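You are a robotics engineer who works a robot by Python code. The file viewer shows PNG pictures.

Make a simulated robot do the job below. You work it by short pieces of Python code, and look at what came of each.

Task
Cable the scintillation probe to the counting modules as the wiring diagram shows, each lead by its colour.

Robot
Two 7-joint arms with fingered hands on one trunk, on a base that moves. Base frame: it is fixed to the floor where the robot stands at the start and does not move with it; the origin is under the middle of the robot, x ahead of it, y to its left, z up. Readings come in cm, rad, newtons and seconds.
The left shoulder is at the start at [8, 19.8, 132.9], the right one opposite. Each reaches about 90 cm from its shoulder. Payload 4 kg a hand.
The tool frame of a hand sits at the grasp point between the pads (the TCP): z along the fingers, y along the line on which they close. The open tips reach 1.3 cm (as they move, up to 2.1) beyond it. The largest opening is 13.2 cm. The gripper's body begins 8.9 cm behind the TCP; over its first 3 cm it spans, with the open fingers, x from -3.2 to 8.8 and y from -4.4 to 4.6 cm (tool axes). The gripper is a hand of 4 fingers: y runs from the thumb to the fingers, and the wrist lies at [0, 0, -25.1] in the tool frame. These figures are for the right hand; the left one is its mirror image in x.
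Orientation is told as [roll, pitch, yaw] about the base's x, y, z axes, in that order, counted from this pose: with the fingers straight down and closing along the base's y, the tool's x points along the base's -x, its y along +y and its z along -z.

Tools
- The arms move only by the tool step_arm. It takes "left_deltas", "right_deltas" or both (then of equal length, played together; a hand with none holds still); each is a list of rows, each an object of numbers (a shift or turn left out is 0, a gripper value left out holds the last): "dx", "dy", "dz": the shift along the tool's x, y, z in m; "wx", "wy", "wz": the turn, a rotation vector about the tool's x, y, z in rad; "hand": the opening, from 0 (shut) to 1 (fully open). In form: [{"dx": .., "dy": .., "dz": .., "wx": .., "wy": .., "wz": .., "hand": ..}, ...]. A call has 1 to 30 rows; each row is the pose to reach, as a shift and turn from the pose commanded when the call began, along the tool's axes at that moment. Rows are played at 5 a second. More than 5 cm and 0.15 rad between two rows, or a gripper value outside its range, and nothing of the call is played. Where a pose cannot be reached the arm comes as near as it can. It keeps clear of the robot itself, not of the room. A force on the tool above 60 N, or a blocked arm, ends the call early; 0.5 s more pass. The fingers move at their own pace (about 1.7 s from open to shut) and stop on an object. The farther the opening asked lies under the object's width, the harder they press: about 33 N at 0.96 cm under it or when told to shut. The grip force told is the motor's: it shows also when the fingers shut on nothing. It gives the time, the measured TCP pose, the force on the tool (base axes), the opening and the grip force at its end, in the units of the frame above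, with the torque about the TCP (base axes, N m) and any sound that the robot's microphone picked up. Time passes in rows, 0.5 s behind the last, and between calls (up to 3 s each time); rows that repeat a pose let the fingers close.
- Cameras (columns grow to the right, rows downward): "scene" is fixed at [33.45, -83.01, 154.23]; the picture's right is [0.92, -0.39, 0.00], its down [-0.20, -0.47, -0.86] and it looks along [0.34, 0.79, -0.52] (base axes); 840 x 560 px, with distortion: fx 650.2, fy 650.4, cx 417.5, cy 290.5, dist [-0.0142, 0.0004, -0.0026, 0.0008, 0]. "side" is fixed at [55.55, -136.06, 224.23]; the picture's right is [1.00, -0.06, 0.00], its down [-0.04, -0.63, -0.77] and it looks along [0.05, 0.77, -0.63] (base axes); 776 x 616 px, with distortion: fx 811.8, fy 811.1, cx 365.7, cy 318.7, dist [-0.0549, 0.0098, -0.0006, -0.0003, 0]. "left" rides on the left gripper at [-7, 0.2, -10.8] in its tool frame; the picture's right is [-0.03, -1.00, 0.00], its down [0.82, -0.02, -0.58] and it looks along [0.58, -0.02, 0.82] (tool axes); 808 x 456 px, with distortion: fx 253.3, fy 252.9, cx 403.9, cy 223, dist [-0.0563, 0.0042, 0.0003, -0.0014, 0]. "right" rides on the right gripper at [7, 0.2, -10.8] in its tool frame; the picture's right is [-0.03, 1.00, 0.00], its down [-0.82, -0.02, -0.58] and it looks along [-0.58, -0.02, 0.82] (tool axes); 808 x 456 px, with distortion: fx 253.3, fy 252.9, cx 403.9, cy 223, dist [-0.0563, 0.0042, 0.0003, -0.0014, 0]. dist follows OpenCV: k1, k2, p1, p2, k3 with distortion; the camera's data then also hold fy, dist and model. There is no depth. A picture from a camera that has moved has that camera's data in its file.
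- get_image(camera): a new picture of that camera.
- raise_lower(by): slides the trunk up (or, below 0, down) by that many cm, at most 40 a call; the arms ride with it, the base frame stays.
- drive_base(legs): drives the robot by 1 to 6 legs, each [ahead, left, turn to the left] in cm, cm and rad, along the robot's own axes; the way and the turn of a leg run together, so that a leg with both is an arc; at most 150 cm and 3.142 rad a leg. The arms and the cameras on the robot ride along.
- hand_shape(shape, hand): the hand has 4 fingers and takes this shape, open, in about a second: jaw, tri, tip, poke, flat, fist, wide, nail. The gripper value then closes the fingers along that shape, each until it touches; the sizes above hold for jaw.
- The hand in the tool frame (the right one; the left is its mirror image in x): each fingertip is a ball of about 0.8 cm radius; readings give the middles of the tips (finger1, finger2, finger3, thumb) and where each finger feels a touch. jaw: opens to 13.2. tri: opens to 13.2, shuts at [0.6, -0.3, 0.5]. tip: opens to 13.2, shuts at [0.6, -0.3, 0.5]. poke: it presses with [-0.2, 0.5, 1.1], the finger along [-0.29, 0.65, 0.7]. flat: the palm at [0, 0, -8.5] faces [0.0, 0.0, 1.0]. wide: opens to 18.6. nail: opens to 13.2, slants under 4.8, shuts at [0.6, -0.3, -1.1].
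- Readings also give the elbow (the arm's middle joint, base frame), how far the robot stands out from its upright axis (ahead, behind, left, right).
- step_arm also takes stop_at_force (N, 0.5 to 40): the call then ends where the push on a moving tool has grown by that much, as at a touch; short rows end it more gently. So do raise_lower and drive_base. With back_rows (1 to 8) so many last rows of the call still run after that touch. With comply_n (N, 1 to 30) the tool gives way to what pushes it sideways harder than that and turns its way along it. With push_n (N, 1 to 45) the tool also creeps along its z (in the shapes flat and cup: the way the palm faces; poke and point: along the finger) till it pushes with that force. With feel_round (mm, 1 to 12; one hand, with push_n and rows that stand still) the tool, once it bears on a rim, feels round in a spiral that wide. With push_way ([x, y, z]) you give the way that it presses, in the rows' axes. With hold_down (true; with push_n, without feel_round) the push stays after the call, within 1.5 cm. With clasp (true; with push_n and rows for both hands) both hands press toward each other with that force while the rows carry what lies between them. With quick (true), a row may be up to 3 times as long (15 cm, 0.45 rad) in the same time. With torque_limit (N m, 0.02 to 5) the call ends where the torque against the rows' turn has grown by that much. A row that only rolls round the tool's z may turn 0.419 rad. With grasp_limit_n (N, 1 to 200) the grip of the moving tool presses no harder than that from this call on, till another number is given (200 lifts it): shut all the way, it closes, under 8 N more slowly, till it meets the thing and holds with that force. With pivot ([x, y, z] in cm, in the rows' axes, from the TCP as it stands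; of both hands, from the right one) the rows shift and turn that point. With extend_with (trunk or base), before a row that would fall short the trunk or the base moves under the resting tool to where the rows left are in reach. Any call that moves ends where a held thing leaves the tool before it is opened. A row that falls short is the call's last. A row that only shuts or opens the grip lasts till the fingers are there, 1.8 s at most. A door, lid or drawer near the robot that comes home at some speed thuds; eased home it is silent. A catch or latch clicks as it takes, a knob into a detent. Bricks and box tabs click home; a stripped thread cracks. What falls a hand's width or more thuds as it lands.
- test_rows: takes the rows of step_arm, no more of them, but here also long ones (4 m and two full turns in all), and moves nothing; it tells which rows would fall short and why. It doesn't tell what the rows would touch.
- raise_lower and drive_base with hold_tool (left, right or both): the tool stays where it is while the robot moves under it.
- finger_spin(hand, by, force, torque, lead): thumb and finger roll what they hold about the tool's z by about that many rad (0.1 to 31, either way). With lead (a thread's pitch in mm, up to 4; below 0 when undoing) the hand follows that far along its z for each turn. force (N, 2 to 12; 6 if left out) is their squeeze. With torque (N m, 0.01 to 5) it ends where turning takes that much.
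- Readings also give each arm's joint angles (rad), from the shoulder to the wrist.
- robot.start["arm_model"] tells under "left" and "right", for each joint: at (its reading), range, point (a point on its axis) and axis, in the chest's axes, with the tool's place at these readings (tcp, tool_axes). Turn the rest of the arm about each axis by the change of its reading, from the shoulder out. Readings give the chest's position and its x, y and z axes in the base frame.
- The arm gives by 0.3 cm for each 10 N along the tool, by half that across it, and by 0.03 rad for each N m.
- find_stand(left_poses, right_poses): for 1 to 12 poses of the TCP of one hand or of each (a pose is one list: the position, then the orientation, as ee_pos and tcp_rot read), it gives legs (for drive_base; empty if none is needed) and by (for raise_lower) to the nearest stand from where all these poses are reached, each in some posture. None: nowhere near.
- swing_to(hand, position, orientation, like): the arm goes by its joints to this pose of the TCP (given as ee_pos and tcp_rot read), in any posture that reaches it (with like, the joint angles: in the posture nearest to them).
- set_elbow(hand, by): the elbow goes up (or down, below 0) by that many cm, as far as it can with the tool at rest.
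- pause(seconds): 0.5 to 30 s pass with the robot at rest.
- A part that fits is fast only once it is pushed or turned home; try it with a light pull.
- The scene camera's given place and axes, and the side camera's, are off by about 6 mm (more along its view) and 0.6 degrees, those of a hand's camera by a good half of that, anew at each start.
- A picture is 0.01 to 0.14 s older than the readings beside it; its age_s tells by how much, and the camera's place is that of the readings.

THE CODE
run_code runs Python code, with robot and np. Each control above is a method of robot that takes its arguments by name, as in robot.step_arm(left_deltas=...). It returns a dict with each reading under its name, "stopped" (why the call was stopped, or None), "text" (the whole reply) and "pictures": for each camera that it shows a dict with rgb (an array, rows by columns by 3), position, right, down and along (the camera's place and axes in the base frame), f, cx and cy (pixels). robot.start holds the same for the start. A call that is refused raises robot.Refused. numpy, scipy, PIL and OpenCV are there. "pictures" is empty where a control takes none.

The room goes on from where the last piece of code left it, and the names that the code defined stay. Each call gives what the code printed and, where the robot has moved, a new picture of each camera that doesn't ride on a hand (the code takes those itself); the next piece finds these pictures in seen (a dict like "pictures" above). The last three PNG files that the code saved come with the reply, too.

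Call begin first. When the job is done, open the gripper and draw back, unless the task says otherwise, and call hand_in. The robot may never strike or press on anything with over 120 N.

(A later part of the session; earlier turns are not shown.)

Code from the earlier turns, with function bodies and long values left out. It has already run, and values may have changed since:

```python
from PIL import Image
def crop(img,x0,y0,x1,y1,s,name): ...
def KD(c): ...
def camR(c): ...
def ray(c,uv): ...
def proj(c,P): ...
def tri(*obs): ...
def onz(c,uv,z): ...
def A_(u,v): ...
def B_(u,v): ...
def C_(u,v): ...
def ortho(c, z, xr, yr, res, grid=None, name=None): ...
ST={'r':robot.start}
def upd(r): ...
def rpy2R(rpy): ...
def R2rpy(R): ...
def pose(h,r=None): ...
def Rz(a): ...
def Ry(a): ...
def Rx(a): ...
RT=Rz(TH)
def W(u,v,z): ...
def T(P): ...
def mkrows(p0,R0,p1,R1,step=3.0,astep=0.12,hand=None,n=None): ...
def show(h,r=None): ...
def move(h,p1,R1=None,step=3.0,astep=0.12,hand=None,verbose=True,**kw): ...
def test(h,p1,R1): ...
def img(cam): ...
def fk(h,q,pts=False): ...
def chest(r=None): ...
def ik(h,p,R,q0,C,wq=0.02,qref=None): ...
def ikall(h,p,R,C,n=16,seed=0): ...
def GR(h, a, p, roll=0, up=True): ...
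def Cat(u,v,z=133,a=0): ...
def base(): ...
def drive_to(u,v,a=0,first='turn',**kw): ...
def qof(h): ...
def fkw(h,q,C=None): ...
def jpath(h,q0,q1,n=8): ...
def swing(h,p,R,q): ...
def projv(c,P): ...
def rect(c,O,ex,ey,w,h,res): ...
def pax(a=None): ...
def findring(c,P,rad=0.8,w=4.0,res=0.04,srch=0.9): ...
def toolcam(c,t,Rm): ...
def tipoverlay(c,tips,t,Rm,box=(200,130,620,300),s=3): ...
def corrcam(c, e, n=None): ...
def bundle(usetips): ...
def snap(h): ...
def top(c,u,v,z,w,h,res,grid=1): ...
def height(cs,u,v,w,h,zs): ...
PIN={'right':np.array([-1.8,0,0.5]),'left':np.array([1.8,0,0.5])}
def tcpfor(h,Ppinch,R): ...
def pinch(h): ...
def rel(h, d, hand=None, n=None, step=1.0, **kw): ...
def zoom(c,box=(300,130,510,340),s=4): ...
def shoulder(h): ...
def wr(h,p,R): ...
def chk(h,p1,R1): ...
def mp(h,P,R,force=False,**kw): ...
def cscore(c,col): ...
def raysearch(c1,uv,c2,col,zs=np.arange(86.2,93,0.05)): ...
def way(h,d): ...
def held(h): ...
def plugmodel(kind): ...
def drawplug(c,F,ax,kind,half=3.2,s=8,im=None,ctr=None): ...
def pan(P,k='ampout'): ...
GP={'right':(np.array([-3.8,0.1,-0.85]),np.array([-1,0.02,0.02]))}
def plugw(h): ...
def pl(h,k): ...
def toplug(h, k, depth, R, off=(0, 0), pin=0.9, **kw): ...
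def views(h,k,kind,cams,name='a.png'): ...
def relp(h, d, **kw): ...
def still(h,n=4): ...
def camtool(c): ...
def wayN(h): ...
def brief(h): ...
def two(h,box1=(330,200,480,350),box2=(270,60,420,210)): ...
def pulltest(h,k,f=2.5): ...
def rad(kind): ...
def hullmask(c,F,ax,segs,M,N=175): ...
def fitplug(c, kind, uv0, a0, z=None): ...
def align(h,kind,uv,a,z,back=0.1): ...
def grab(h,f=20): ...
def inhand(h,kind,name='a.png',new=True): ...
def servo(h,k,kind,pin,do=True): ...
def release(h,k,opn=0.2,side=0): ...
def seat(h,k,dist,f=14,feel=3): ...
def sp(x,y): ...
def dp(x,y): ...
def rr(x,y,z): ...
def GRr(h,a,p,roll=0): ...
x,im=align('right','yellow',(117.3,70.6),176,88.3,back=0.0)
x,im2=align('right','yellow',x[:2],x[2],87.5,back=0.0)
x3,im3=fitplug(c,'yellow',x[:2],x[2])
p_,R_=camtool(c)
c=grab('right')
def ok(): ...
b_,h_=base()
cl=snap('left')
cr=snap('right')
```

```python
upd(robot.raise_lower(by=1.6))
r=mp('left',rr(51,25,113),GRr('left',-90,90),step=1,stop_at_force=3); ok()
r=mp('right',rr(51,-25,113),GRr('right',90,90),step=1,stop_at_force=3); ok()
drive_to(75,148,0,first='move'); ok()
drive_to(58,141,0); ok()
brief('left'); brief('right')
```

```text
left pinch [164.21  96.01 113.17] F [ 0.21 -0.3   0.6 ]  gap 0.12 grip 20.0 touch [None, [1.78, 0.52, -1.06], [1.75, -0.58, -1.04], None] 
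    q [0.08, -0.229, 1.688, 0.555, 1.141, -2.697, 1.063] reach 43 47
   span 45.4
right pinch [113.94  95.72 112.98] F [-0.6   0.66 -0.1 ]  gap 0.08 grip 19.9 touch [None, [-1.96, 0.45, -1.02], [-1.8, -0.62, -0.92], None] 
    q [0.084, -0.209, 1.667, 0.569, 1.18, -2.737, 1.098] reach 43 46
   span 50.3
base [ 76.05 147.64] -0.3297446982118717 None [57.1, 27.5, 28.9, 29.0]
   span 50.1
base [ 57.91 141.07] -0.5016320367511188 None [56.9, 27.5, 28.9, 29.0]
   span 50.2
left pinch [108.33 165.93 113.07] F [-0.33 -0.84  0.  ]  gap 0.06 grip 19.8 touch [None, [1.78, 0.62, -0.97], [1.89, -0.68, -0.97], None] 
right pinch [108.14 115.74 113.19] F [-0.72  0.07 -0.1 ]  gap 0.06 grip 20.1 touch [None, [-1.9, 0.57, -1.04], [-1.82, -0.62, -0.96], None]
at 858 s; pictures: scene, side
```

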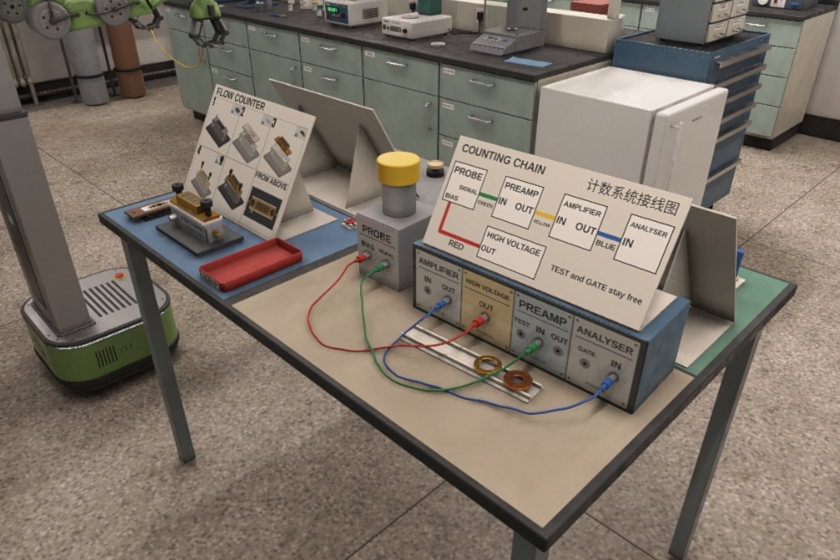

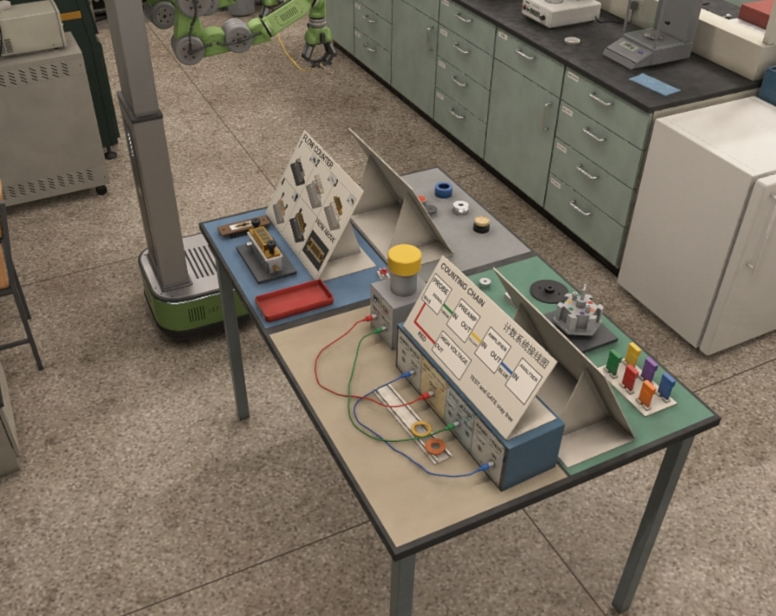

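```python
drive_to(17,100.5,0); ok()
brief('left'); brief('right')
cl=snap('left'); cr=snap('right'); Image.fromarray(np.vstack([cl['rgb'],cr['rgb']])).save('a.png')
```

```text
base [ 16.3  100.72] -0.21515313918570694 None [57.0, 27.5, 28.6, 29.3]
   span 50.2
left pinch [ 67.11 125.37 113.17] F [-0.98 -0.58  0.9 ]  gap 0.06 grip 19.9 touch [None, [1.82, 0.52, -0.97], [1.83, -0.57, -0.99], None] 
right pinch [ 66.82  75.21 112.99] F [ 0.31  0.52 -0.3 ]  gap 0.05 grip 19.8 touch [None, [-1.86, 0.51, -1.03], [-1.79, -0.63, -1.02], None]
at 864 s; pictures: scene, side, a.png
```

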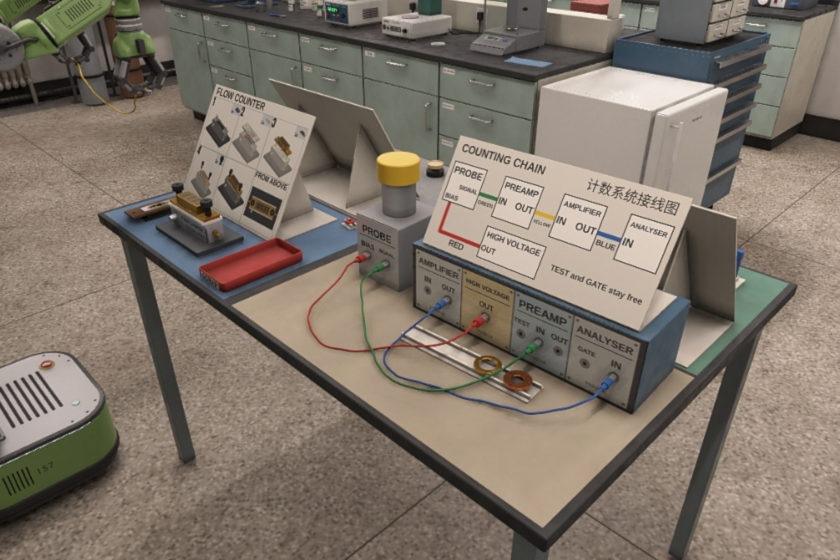

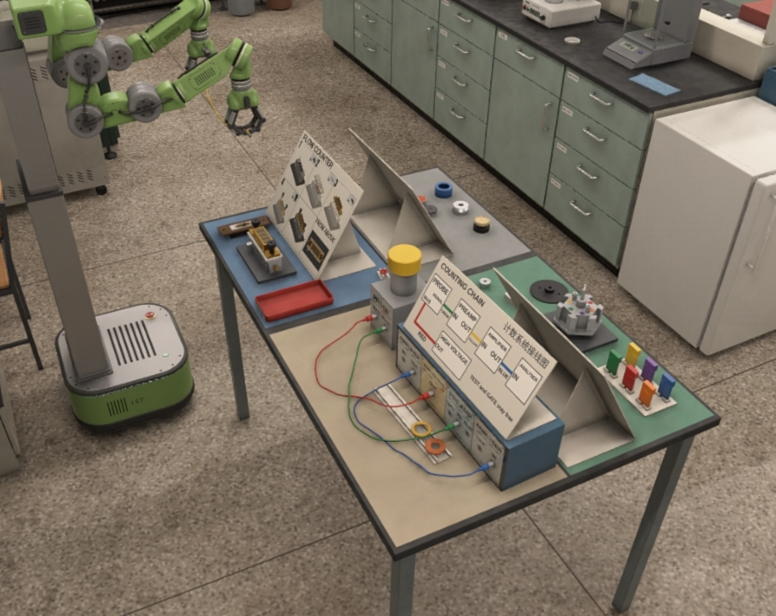

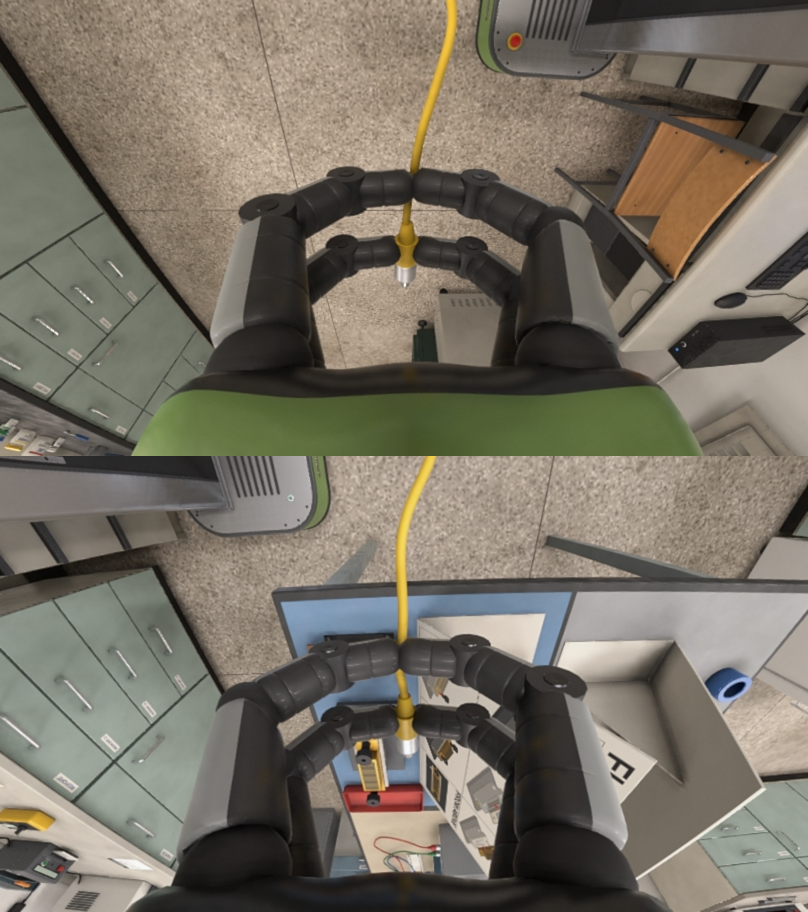

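```python
def onu(c,uv,u):
    o_,d_=ray(c,uv); n_=RT[:,0]; return T(o_+d_*((u-o_@n_)/(d_@n_)))
low=onu(seen['scene'],(125,113),66); print(low)
print('knobs',onu(seen['scene'],(177,184),58),onu(seen['scene'],(206,200),58))
assert low[2]>99
drive_to(15.5,45,0); ok()
drive_to(14,-31,0); ok(); brief('left'); brief('right')
cl=snap('left'); cr=snap('right'); Image.fromarray(np.vstack([cl['rgb'],cr['rgb']])).save('a.png')
```

```text
[ 66.    88.8  105.45]
knobs [58.   45.57 99.85] [ 58.    32.51 100.  ]
base [15.34 44.55] -0.15785735967262457 None [57.1, 27.5, 28.4, 29.5]
   span 50.0
base [ 13.25 -30.6 ] -0.10056158015954218 None [57.1, 27.5, 28.7, 29.2]
   span 50.1
left pinch [ 64.01  -5.89 113.  ] F [-0.02  0.22  0.  ]  gap 0.09 grip 20.3 touch [None, [1.78, 0.59, -0.95], [1.8, -0.6, -0.99], None] 
right pinch [ 63.83 -56.01 112.9 ] F [ 0.77  0.88 -0.4 ]  gap 0.04 grip 19.6 touch [None, [-1.92, 0.53, -1.01], [-1.78, -0.6, -0.99], None]
at 884 s; pictures: scene, side, a.png
```

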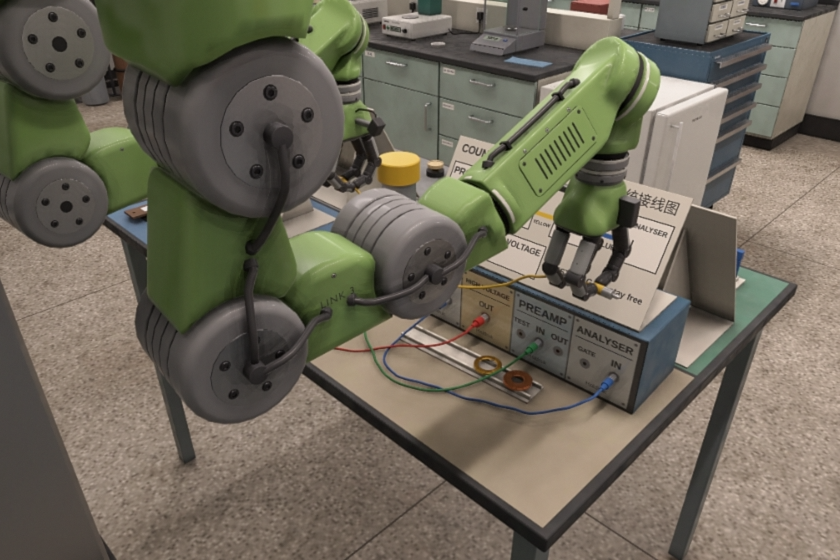

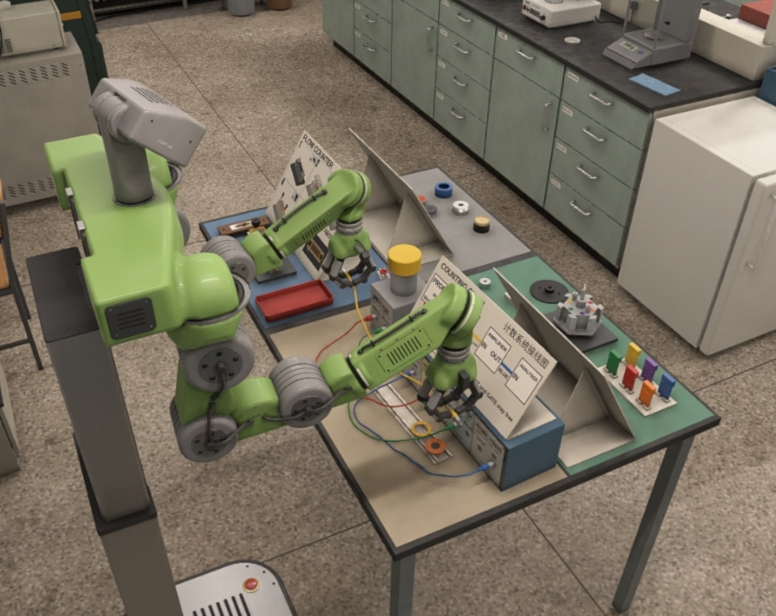

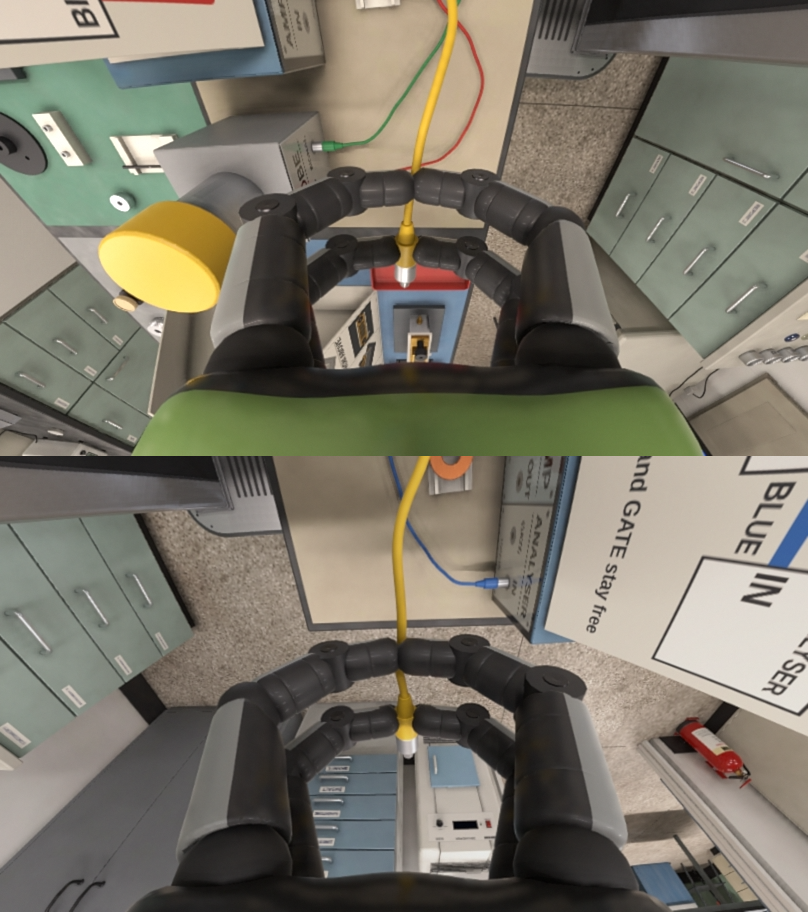

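```python
drive_to(8,-30.5,0); ok()
upd(robot.raise_lower(by=-10)); ok(); print(ST['r']['chest position'])
for (lp,la),(rp,ra) in [(((60,-9,102),-115),((60,-52,102),115)),(((62,-12,101),-145),((62,-49,101),145)),(((64,-15,99),-172),((63,-47,99),175))]:
    r=mp('left',lp,GR('left',la,90),step=1,astep=0.07,stop_at_force=3); ok()
    r=mp('right',rp,GR('right',ra,90),step=1,astep=0.07,stop_at_force=3); ok()
cl=snap('left'); cr=snap('right'); Image.fromarray(np.vstack([cl['rgb'],cr['rgb']])).save('a.png')
```

```text
base [  8.09 -30.56] -0.2724489186987893 None [56.5, 27.5, 29.0, 28.9]
   span 50.3
   span 50.2
[18.83, -25.41, 132.13]
left pinch [ 59.95  -8.82 102.08] F [-0.12 -0.6  -0.4 ]  gap 0.09 grip 19.9 touch [None, [1.79, 0.5, -1.02], [1.73, -0.57, -1.0], None] 
    q [0.007, -0.192, 1.555, 0.684, 1.23, -2.794, 0.794] reach 43 43
   span 47.0
right pinch [ 59.98 -51.89 102.1 ] F [ 0.22  0.56 -0.5 ]  gap 0.03 grip 19.9 touch [None, [-1.88, 0.49, -0.92], [-1.78, -0.56, -0.98], None] 
    q [-0.003, -0.18, 1.555, 0.663, 1.225, -2.784, 0.789] reach 43 43
   span 43.1
left pinch [ 62.05 -12.22 100.85] F [-0.33 -0.3   0.  ]  gap 0.09 grip 20.5 touch [None, [1.75, 0.55, -0.98], [1.8, -0.6, -1.02], None] 
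    q [-0.047, -0.12, 1.459, 0.679, 1.164, -2.709, 0.248] reach 43 45
   span 39.8
right pinch [ 61.97 -49.04 100.97] F [0.15 0.37 0.8 ]  gap 0.03 grip 20.4 touch [None, [-1.93, 0.52, -0.99], [-1.81, -0.6, -0.98], None] 
    q [-0.056, -0.113, 1.391, 0.745, 1.154, -2.71, 0.244] reach 43 45
   span 36.9
left pinch [ 64.04 -14.91  99.1 ] F [-0.06  0.67  0.1 ]  gap 0.09 grip 19.8 touch [None, [1.82, 0.53, -0.98], [1.86, -0.59, -0.99], None] 
    q [-0.093, -0.024, 1.25, 0.75, 1.065, -2.601, -0.276] reach 44 47
   span 34.3
right pinch [ 62.94 -47.06  99.01] F [-0.62  0.89 -0.4 ]  gap 0.01 grip 19.8 touch [None, [-1.83, 0.51, -0.95], [-1.84, -0.64, -0.99], None] 
    q [-0.079, -0.051, 1.203, 0.85, 1.129, -2.676, -0.284] reach 44 46
   span 32.3
at 900 s; pictures: scene, side, a.png
```

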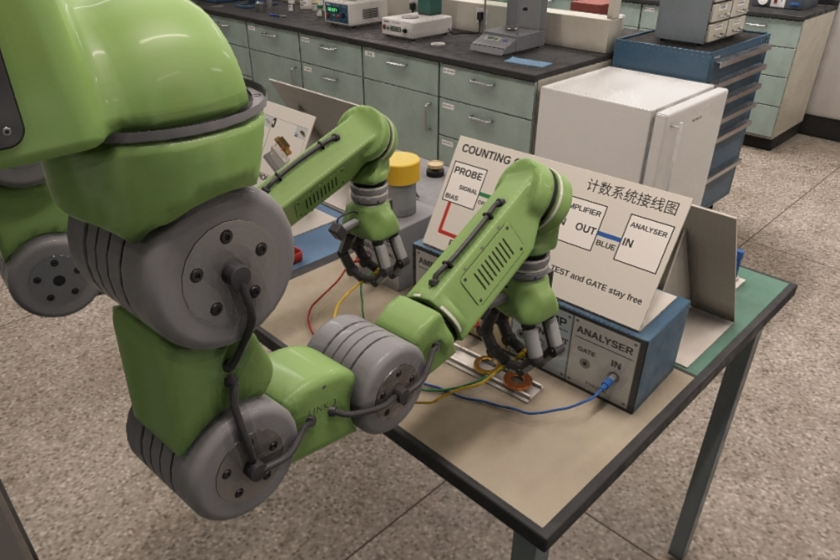

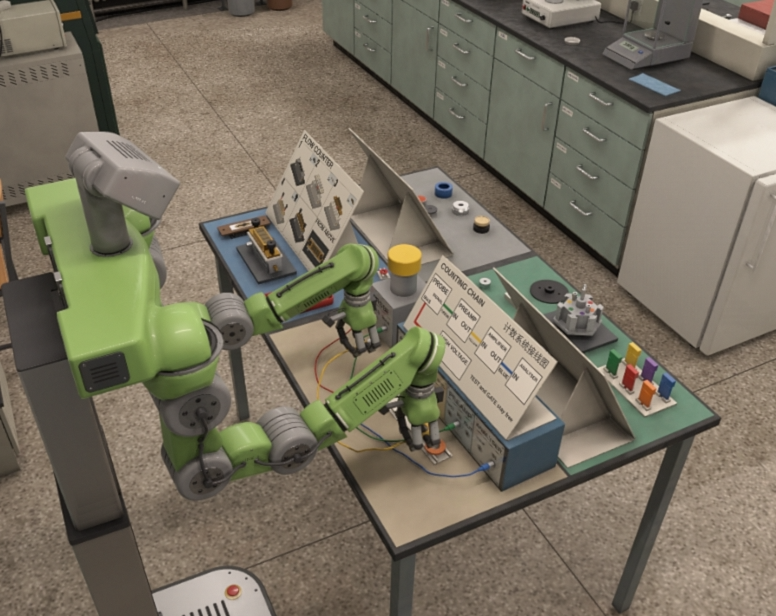

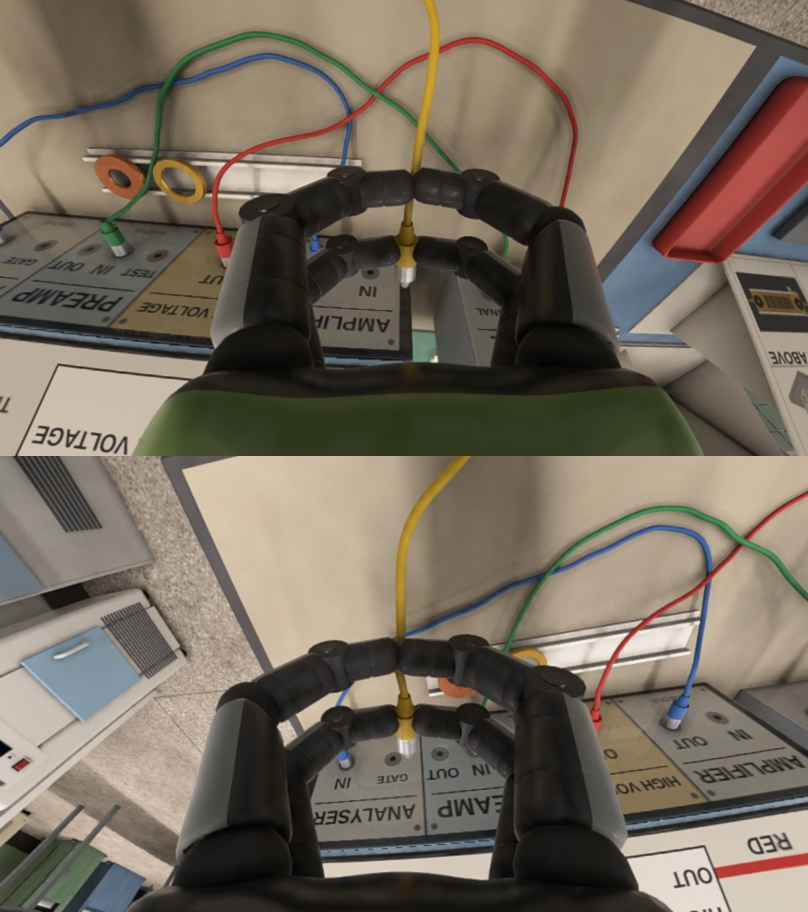

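```python
GP['left']=(np.array([3.85,-0.03,-0.98]),np.array([1.,0.0,0.0]))
GP['right']=(np.array([-3.98,0.03,-0.98]),np.array([-1.,0.02,0.0]))
r=mp('right',(66,-46,97.5),GR('right',183.2,90),step=1,astep=0.07,stop_at_force=3); ok()
r=mp('left',(67.5,-17,95),GR('left',183.2,91,roll=12),step=1,astep=0.07,stop_at_force=3); ok()
inhand('left','yellow')
Image.fromarray(np.vstack([ST['c_left']['rgb'],ST['c_right']['rgb']])).save('b.png')
```

```text
right pinch [ 66.05 -45.91  97.38] F [0.48 0.67 0.2 ]  gap 0.01 grip 20.1 touch [None, [-1.91, 0.47, -0.94], [-1.83, -0.62, -0.94], None] 
    q [-0.091, 0.122, 0.995, 0.853, 1.054, -2.583, -0.489] reach 45 50
   span 31.2
left pinch [ 66.41 -16.43  96.08] F [-0.03 -0.63 -0.1 ]  gap 0.08 grip 20.6 touch [None, [1.84, 0.48, -0.92], [1.78, -0.43, -1.01], None] STOP
   >> ["stopped in row 5 (left hand): the force on the tool changed by as much as was asked; the commanded pose now lies on the row's line, as far along as the tool got"]
    q [-0.047, 0.065, 1.059, 0.794, 1.066, -2.409, -0.471] reach 46 51
   span 29.5
at 905 s; pictures: scene, side, a.png, b.png
```

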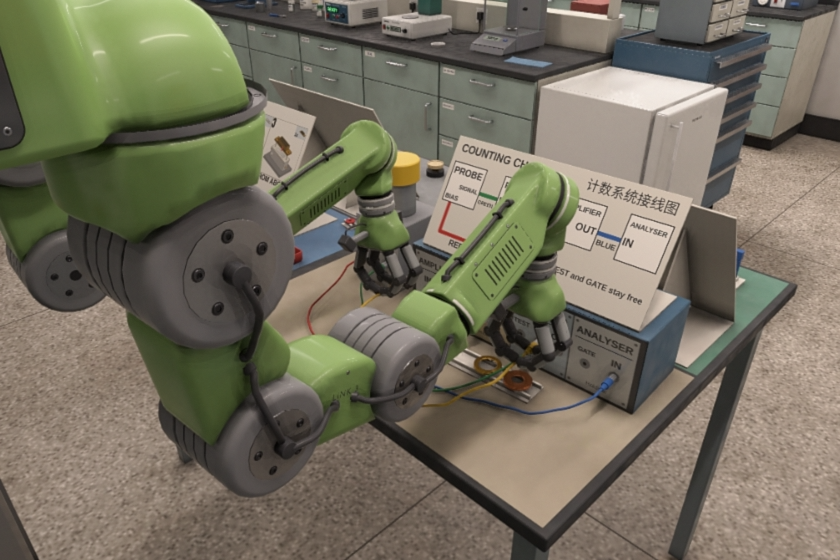

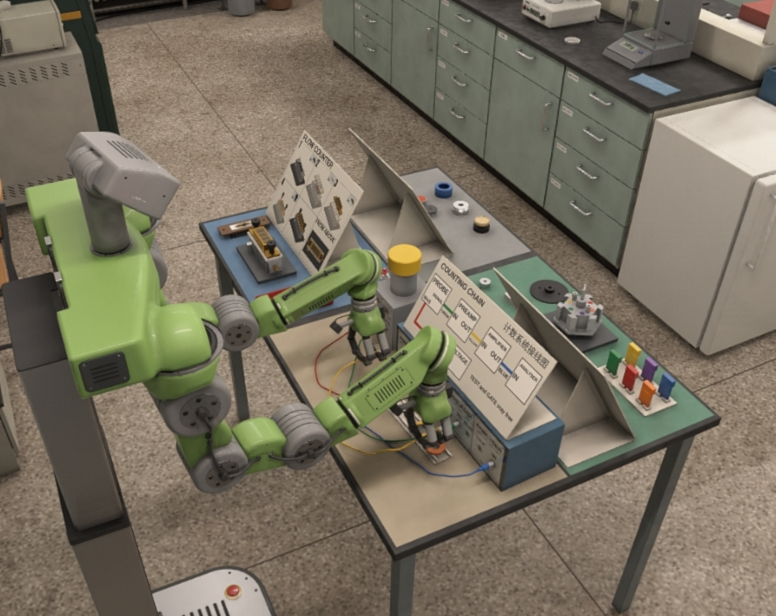

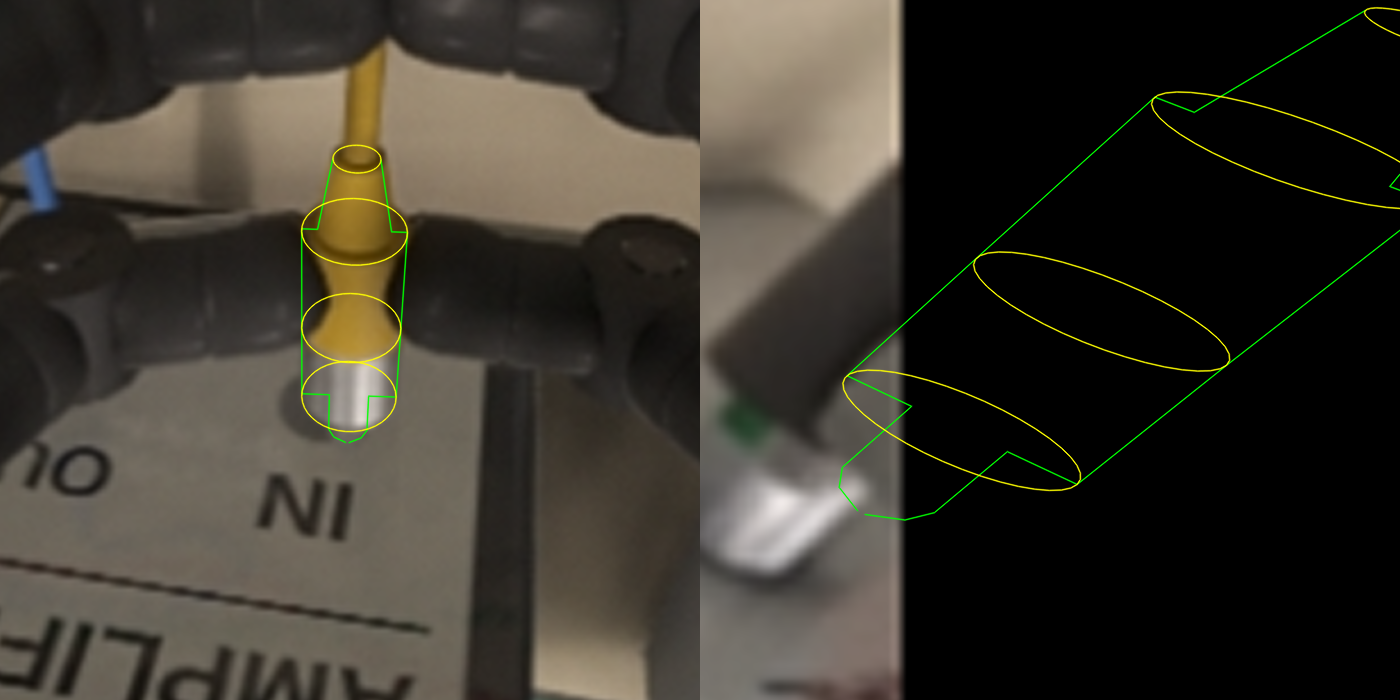

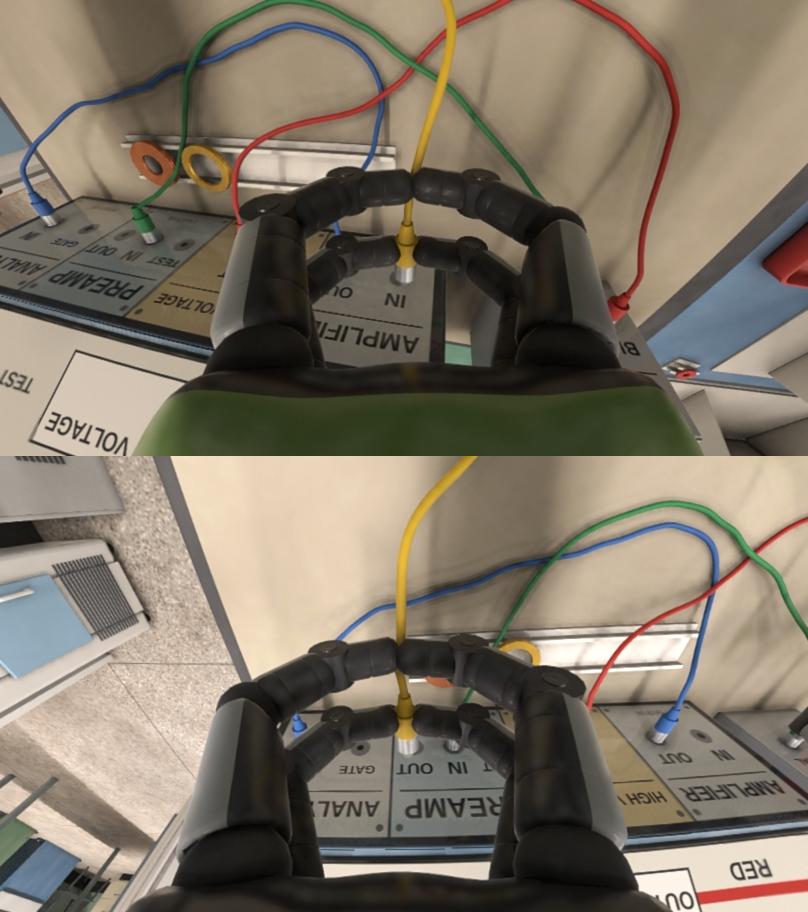

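```python
c_prev=cl
r=toplug('left','ampin',-3.0,GR('left',183.2,91,roll=12),pin=1.0,step=0.7,astep=0.05,stop_at_force=3); ok()
e_=servo('left','ampin','yellow',1.0,do=False)
inhand('left','yellow')
Image.fromarray(np.hstack([zoom(c_prev,(380,215,430,295),8),zoom(ST['c_left'],(380,215,430,295),8),zoom(ST['c_right'],(680,220,800,300),8)])).save('b.png')
```

```text
left pinch [ 68.9  -17.21  91.65] F [-0.75  0.29 -0.2 ]  gap 0.08 grip 20.1 touch [None, [1.83, 0.45, -0.78], [1.85, -0.52, -1.03], None] 
   face rel. socket (depth,left,dz): [-3.   -0.09  0.04] yaw 0.1 pitch 1.1
   span 29.4
ring score 20 r 0.90 ring-SK [-0.    0.19 -0.01] ring - tip (depth,left,up) [ 1.96  0.08 -0.12]
at 907 s; pictures: scene, side, a.png, b.png
```

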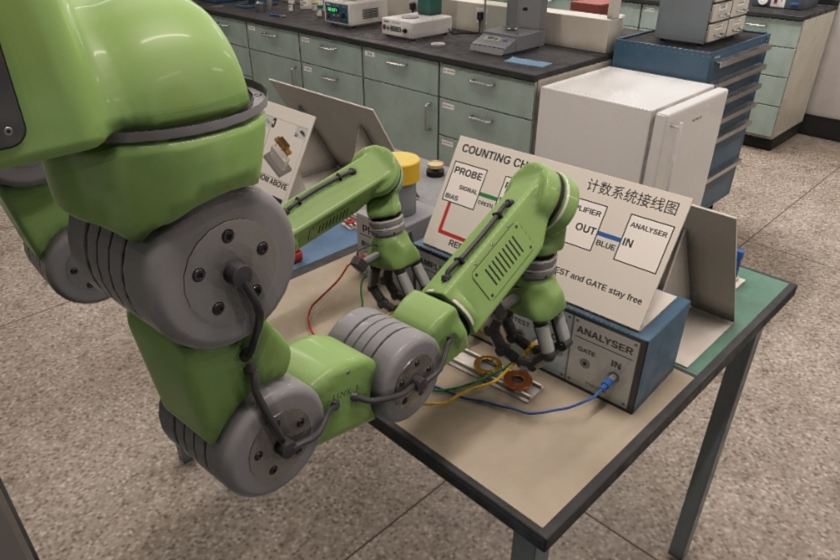

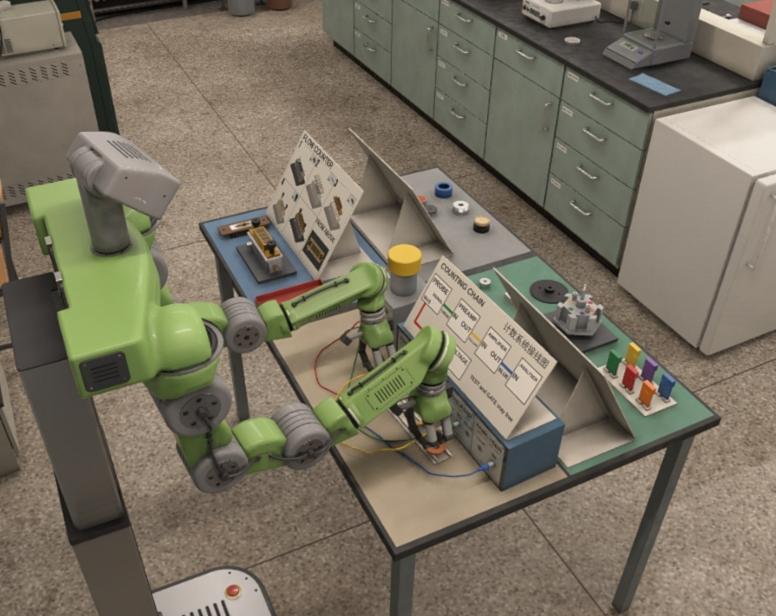

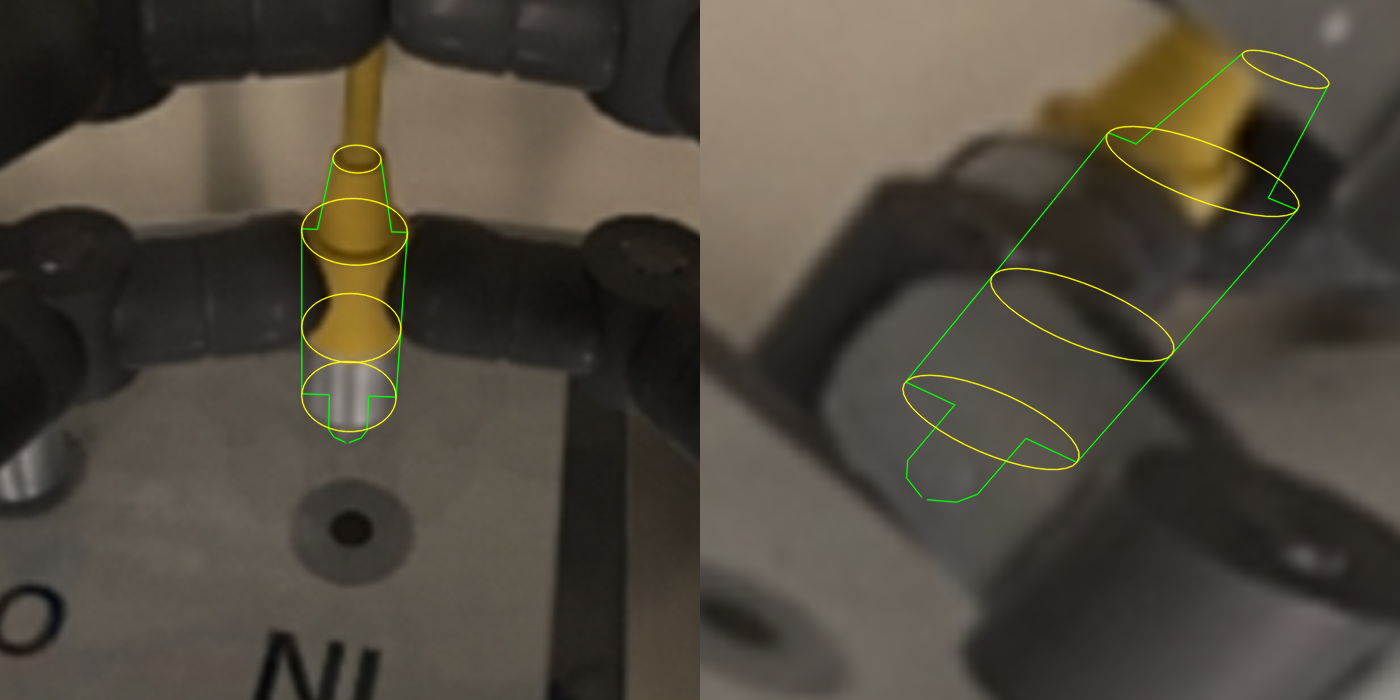

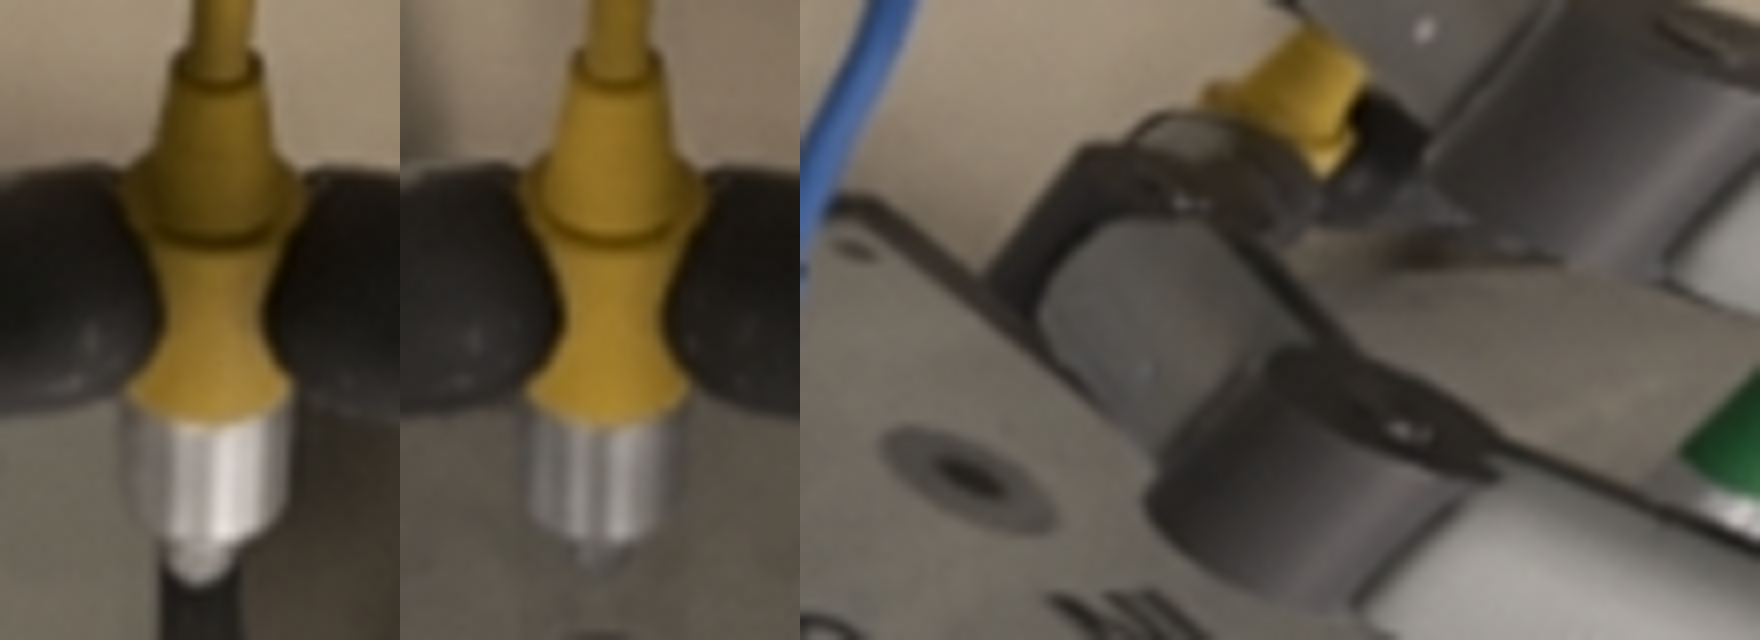

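```python
relp('left',[1.4,0.08,-0.02],n=4); brief('left'); pl('left','ampin')
e_=servo('left','ampin','yellow',1.0,do=False); ca=ST['c_left']
relp('left',[1.4,0,0],step=0.15,stop_at_force=4); brief('left'); pl('left','ampin')
cb=snap('left')
Image.fromarray(np.hstack([zoom(ca,(360,215,450,325),8),zoom(cb,(360,215,450,325),8)])).save('b.png')
```

```text
left pinch [ 70.35 -16.99  91.76] F [-1.    0.18  0.  ]  gap 0.08 grip 19.7 touch [None, [1.77, 0.54, -0.77], [1.73, -0.55, -1.02], None] 
   face rel. socket (depth,left,dz): [-1.54  0.05  0.15] yaw 0.1 pitch 1.1
ring score 17 r 0.88 ring-SK [0.   0.32 0.01] ring - tip (depth,left,up) [ 0.61 -0.01 -0.16]
left pinch [ 71.1  -16.94  91.66] F [-0.2  -0.24  0.  ]  gap 0.0 grip 20.1 touch [None, [1.89, 0.45, -0.87], [1.82, -0.61, -0.89], None] STOP
   >> ["stopped in row 9 (left hand): the force on the tool changed by as much as was asked; the commanded pose now lies on the row's line, as far along as the tool got"]
   face rel. socket (depth,left,dz): [-0.79  0.06  0.05] yaw 0.1 pitch 1.2
at 911 s; pictures: scene, side, b.png
```

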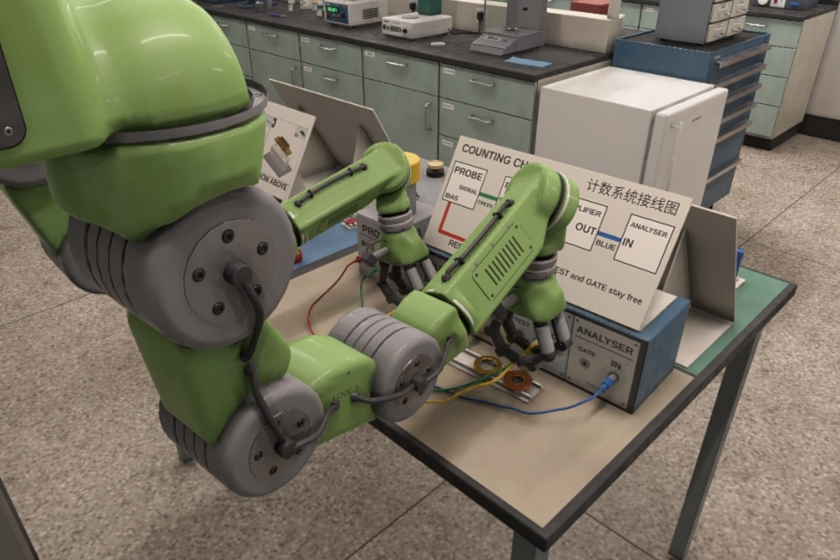

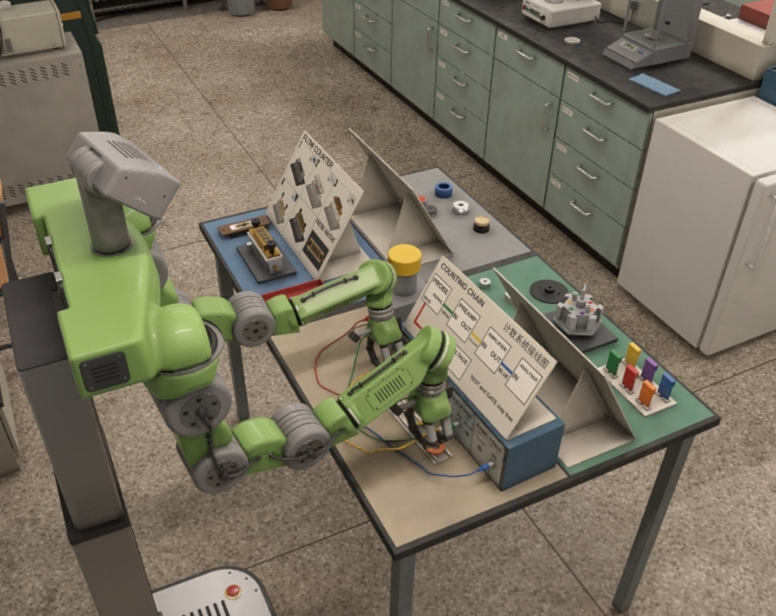

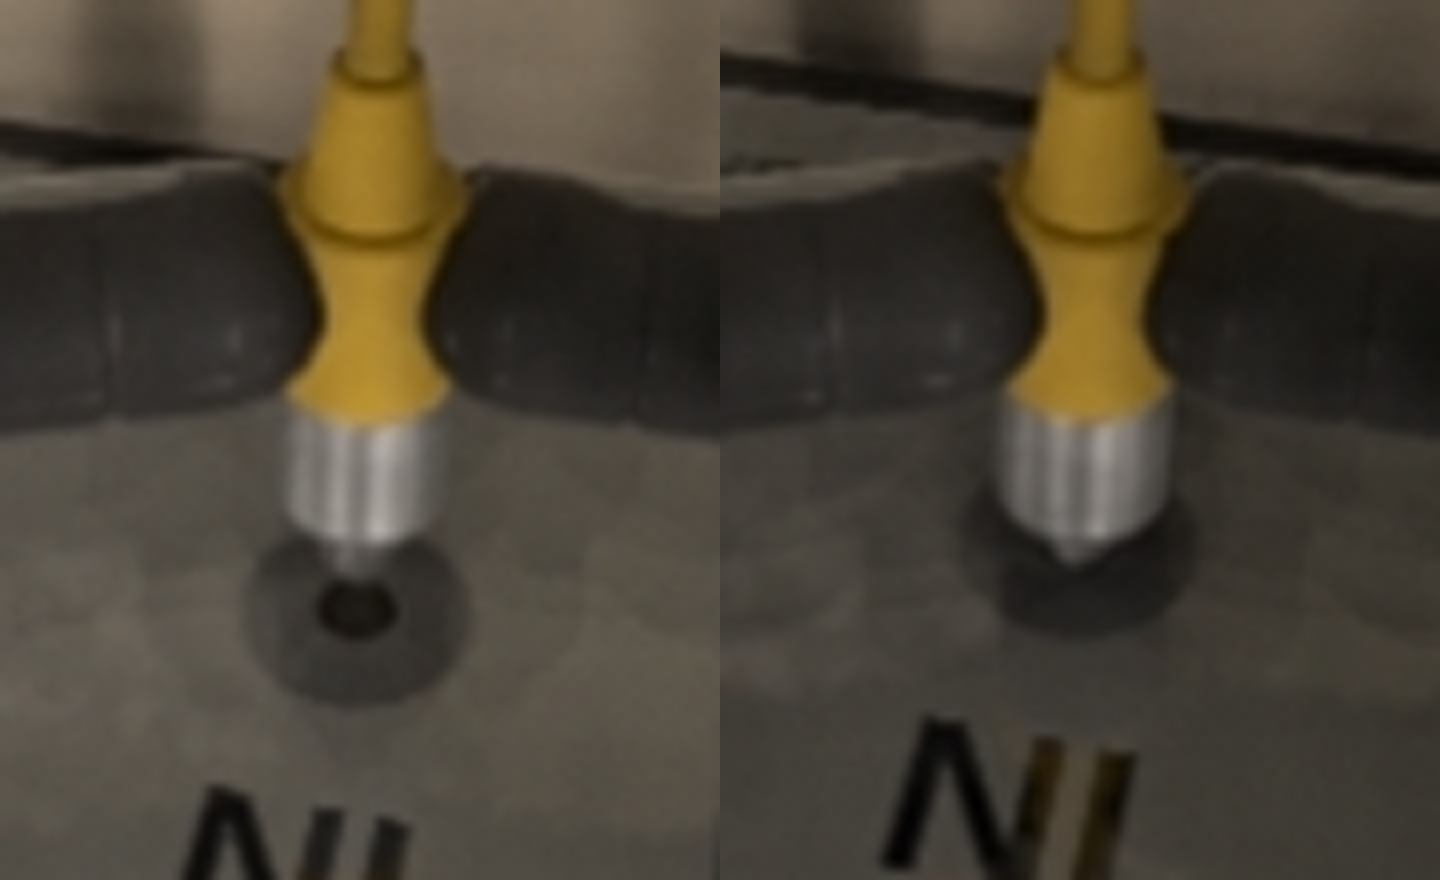

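```python
r=upd(robot.step_arm(left_deltas=[{}]*8,push_n=14,push_way=wayN('left'))); brief('left'); pl('left','ampin')
ca=snap('left')
p_,R_=pose('left'); print(R_.T@np.array(r['left_mean force']),R_.T@np.array(r['left_wrist_torque']))
Image.fromarray(zoom(ca,(360,215,450,325),8)).save('b.png'); brief('right')
```

```text
left pinch [ 71.79 -16.88  91.6 ] F [-8.72 -0.89  0.1 ] mean [-8.74 -1.    0.32] gap 0.0 grip 20.6 touch [None, [1.95, 0.53, -0.87], [1.84, -0.61, -0.93], None] 
   face rel. socket (depth,left,dz): [-0.09  0.08 -0.01] yaw -0.1 pitch 1.2
[-8.77  0.61 -0.39] [0.03 0.08 0.04]
right pinch [ 65.99 -45.93  97.41] F [-0.36  0.46  0.1 ] mean [ 0.22  0.07 -0.21] gap 0.01 grip 19.8 touch [None, [-1.95, 0.48, -0.95], [-1.8, -0.58, -0.98], None]
at 912 s; pictures: scene, side, b.png
```

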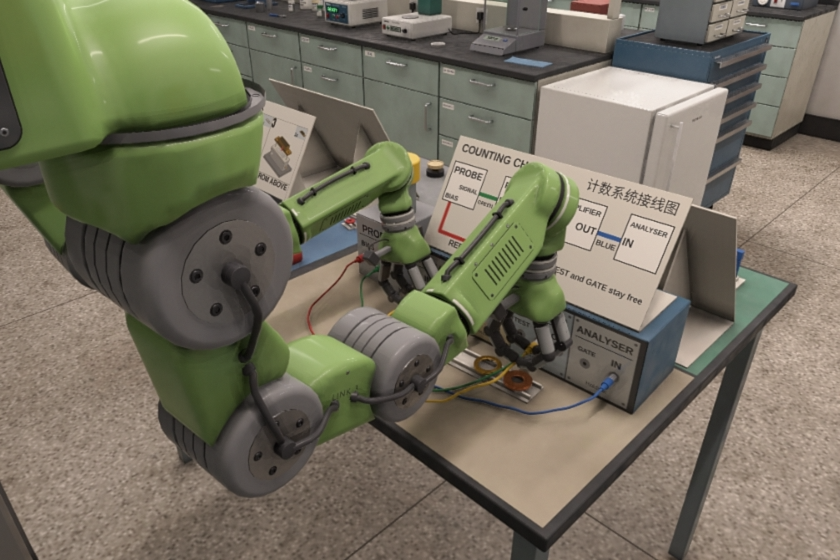

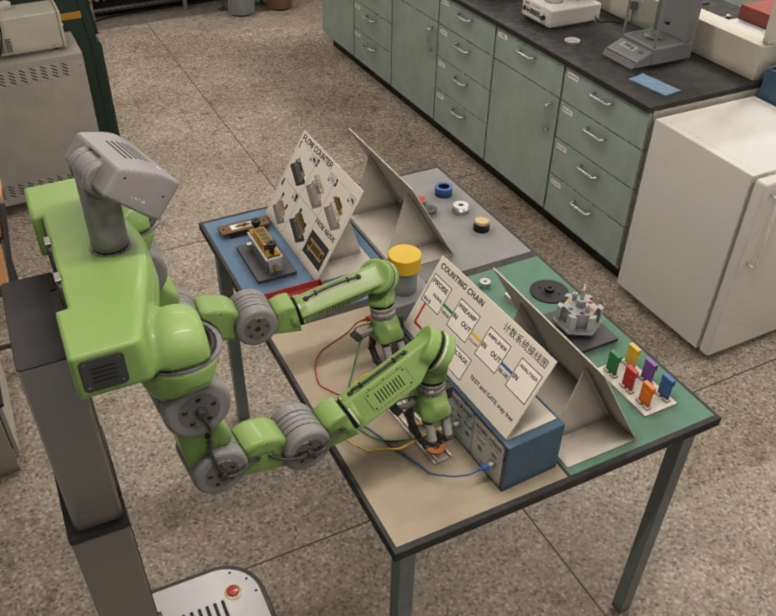

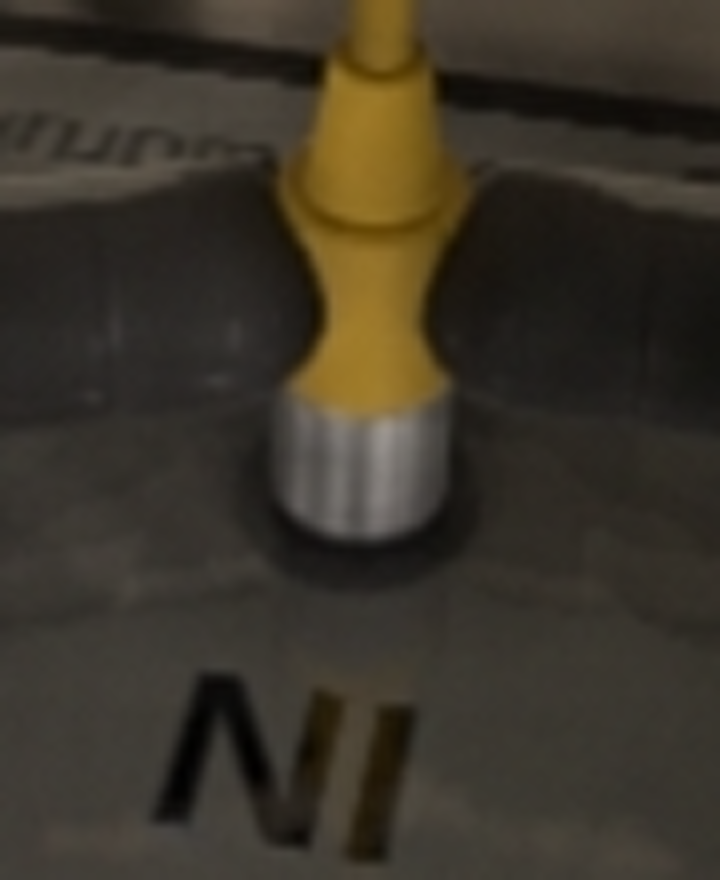

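```python
r=upd(robot.step_arm(left_deltas=[{}]*10,push_n=14,push_way=wayN('left'))); brief('left'); pl('left','ampin')
ca=snap('left')
p_,R_=pose('left'); print(R_.T@np.array(r['left_mean force']),R_.T@np.array(r['left_wrist_torque']))
Image.fromarray(zoom(ca,(360,215,450,325),8)).save('b.png')
```

```text
left pinch [ 71.91 -16.8   91.52] F [-15.01  -1.88   1.7 ] mean [-11.44  -1.18   1.5 ] gap 0.0 grip 20.0 touch [None, [1.78, 0.51, -0.91], [1.81, -0.6, -1.0], None] 
   >> ['heard: snap']
   face rel. socket (depth,left,dz): [ 0.03  0.15 -0.09] yaw -0.1 pitch 1.2
[-11.45   0.89  -1.59] [0.02 0.16 0.02]
at 915 s; pictures: scene, side, b.png
```

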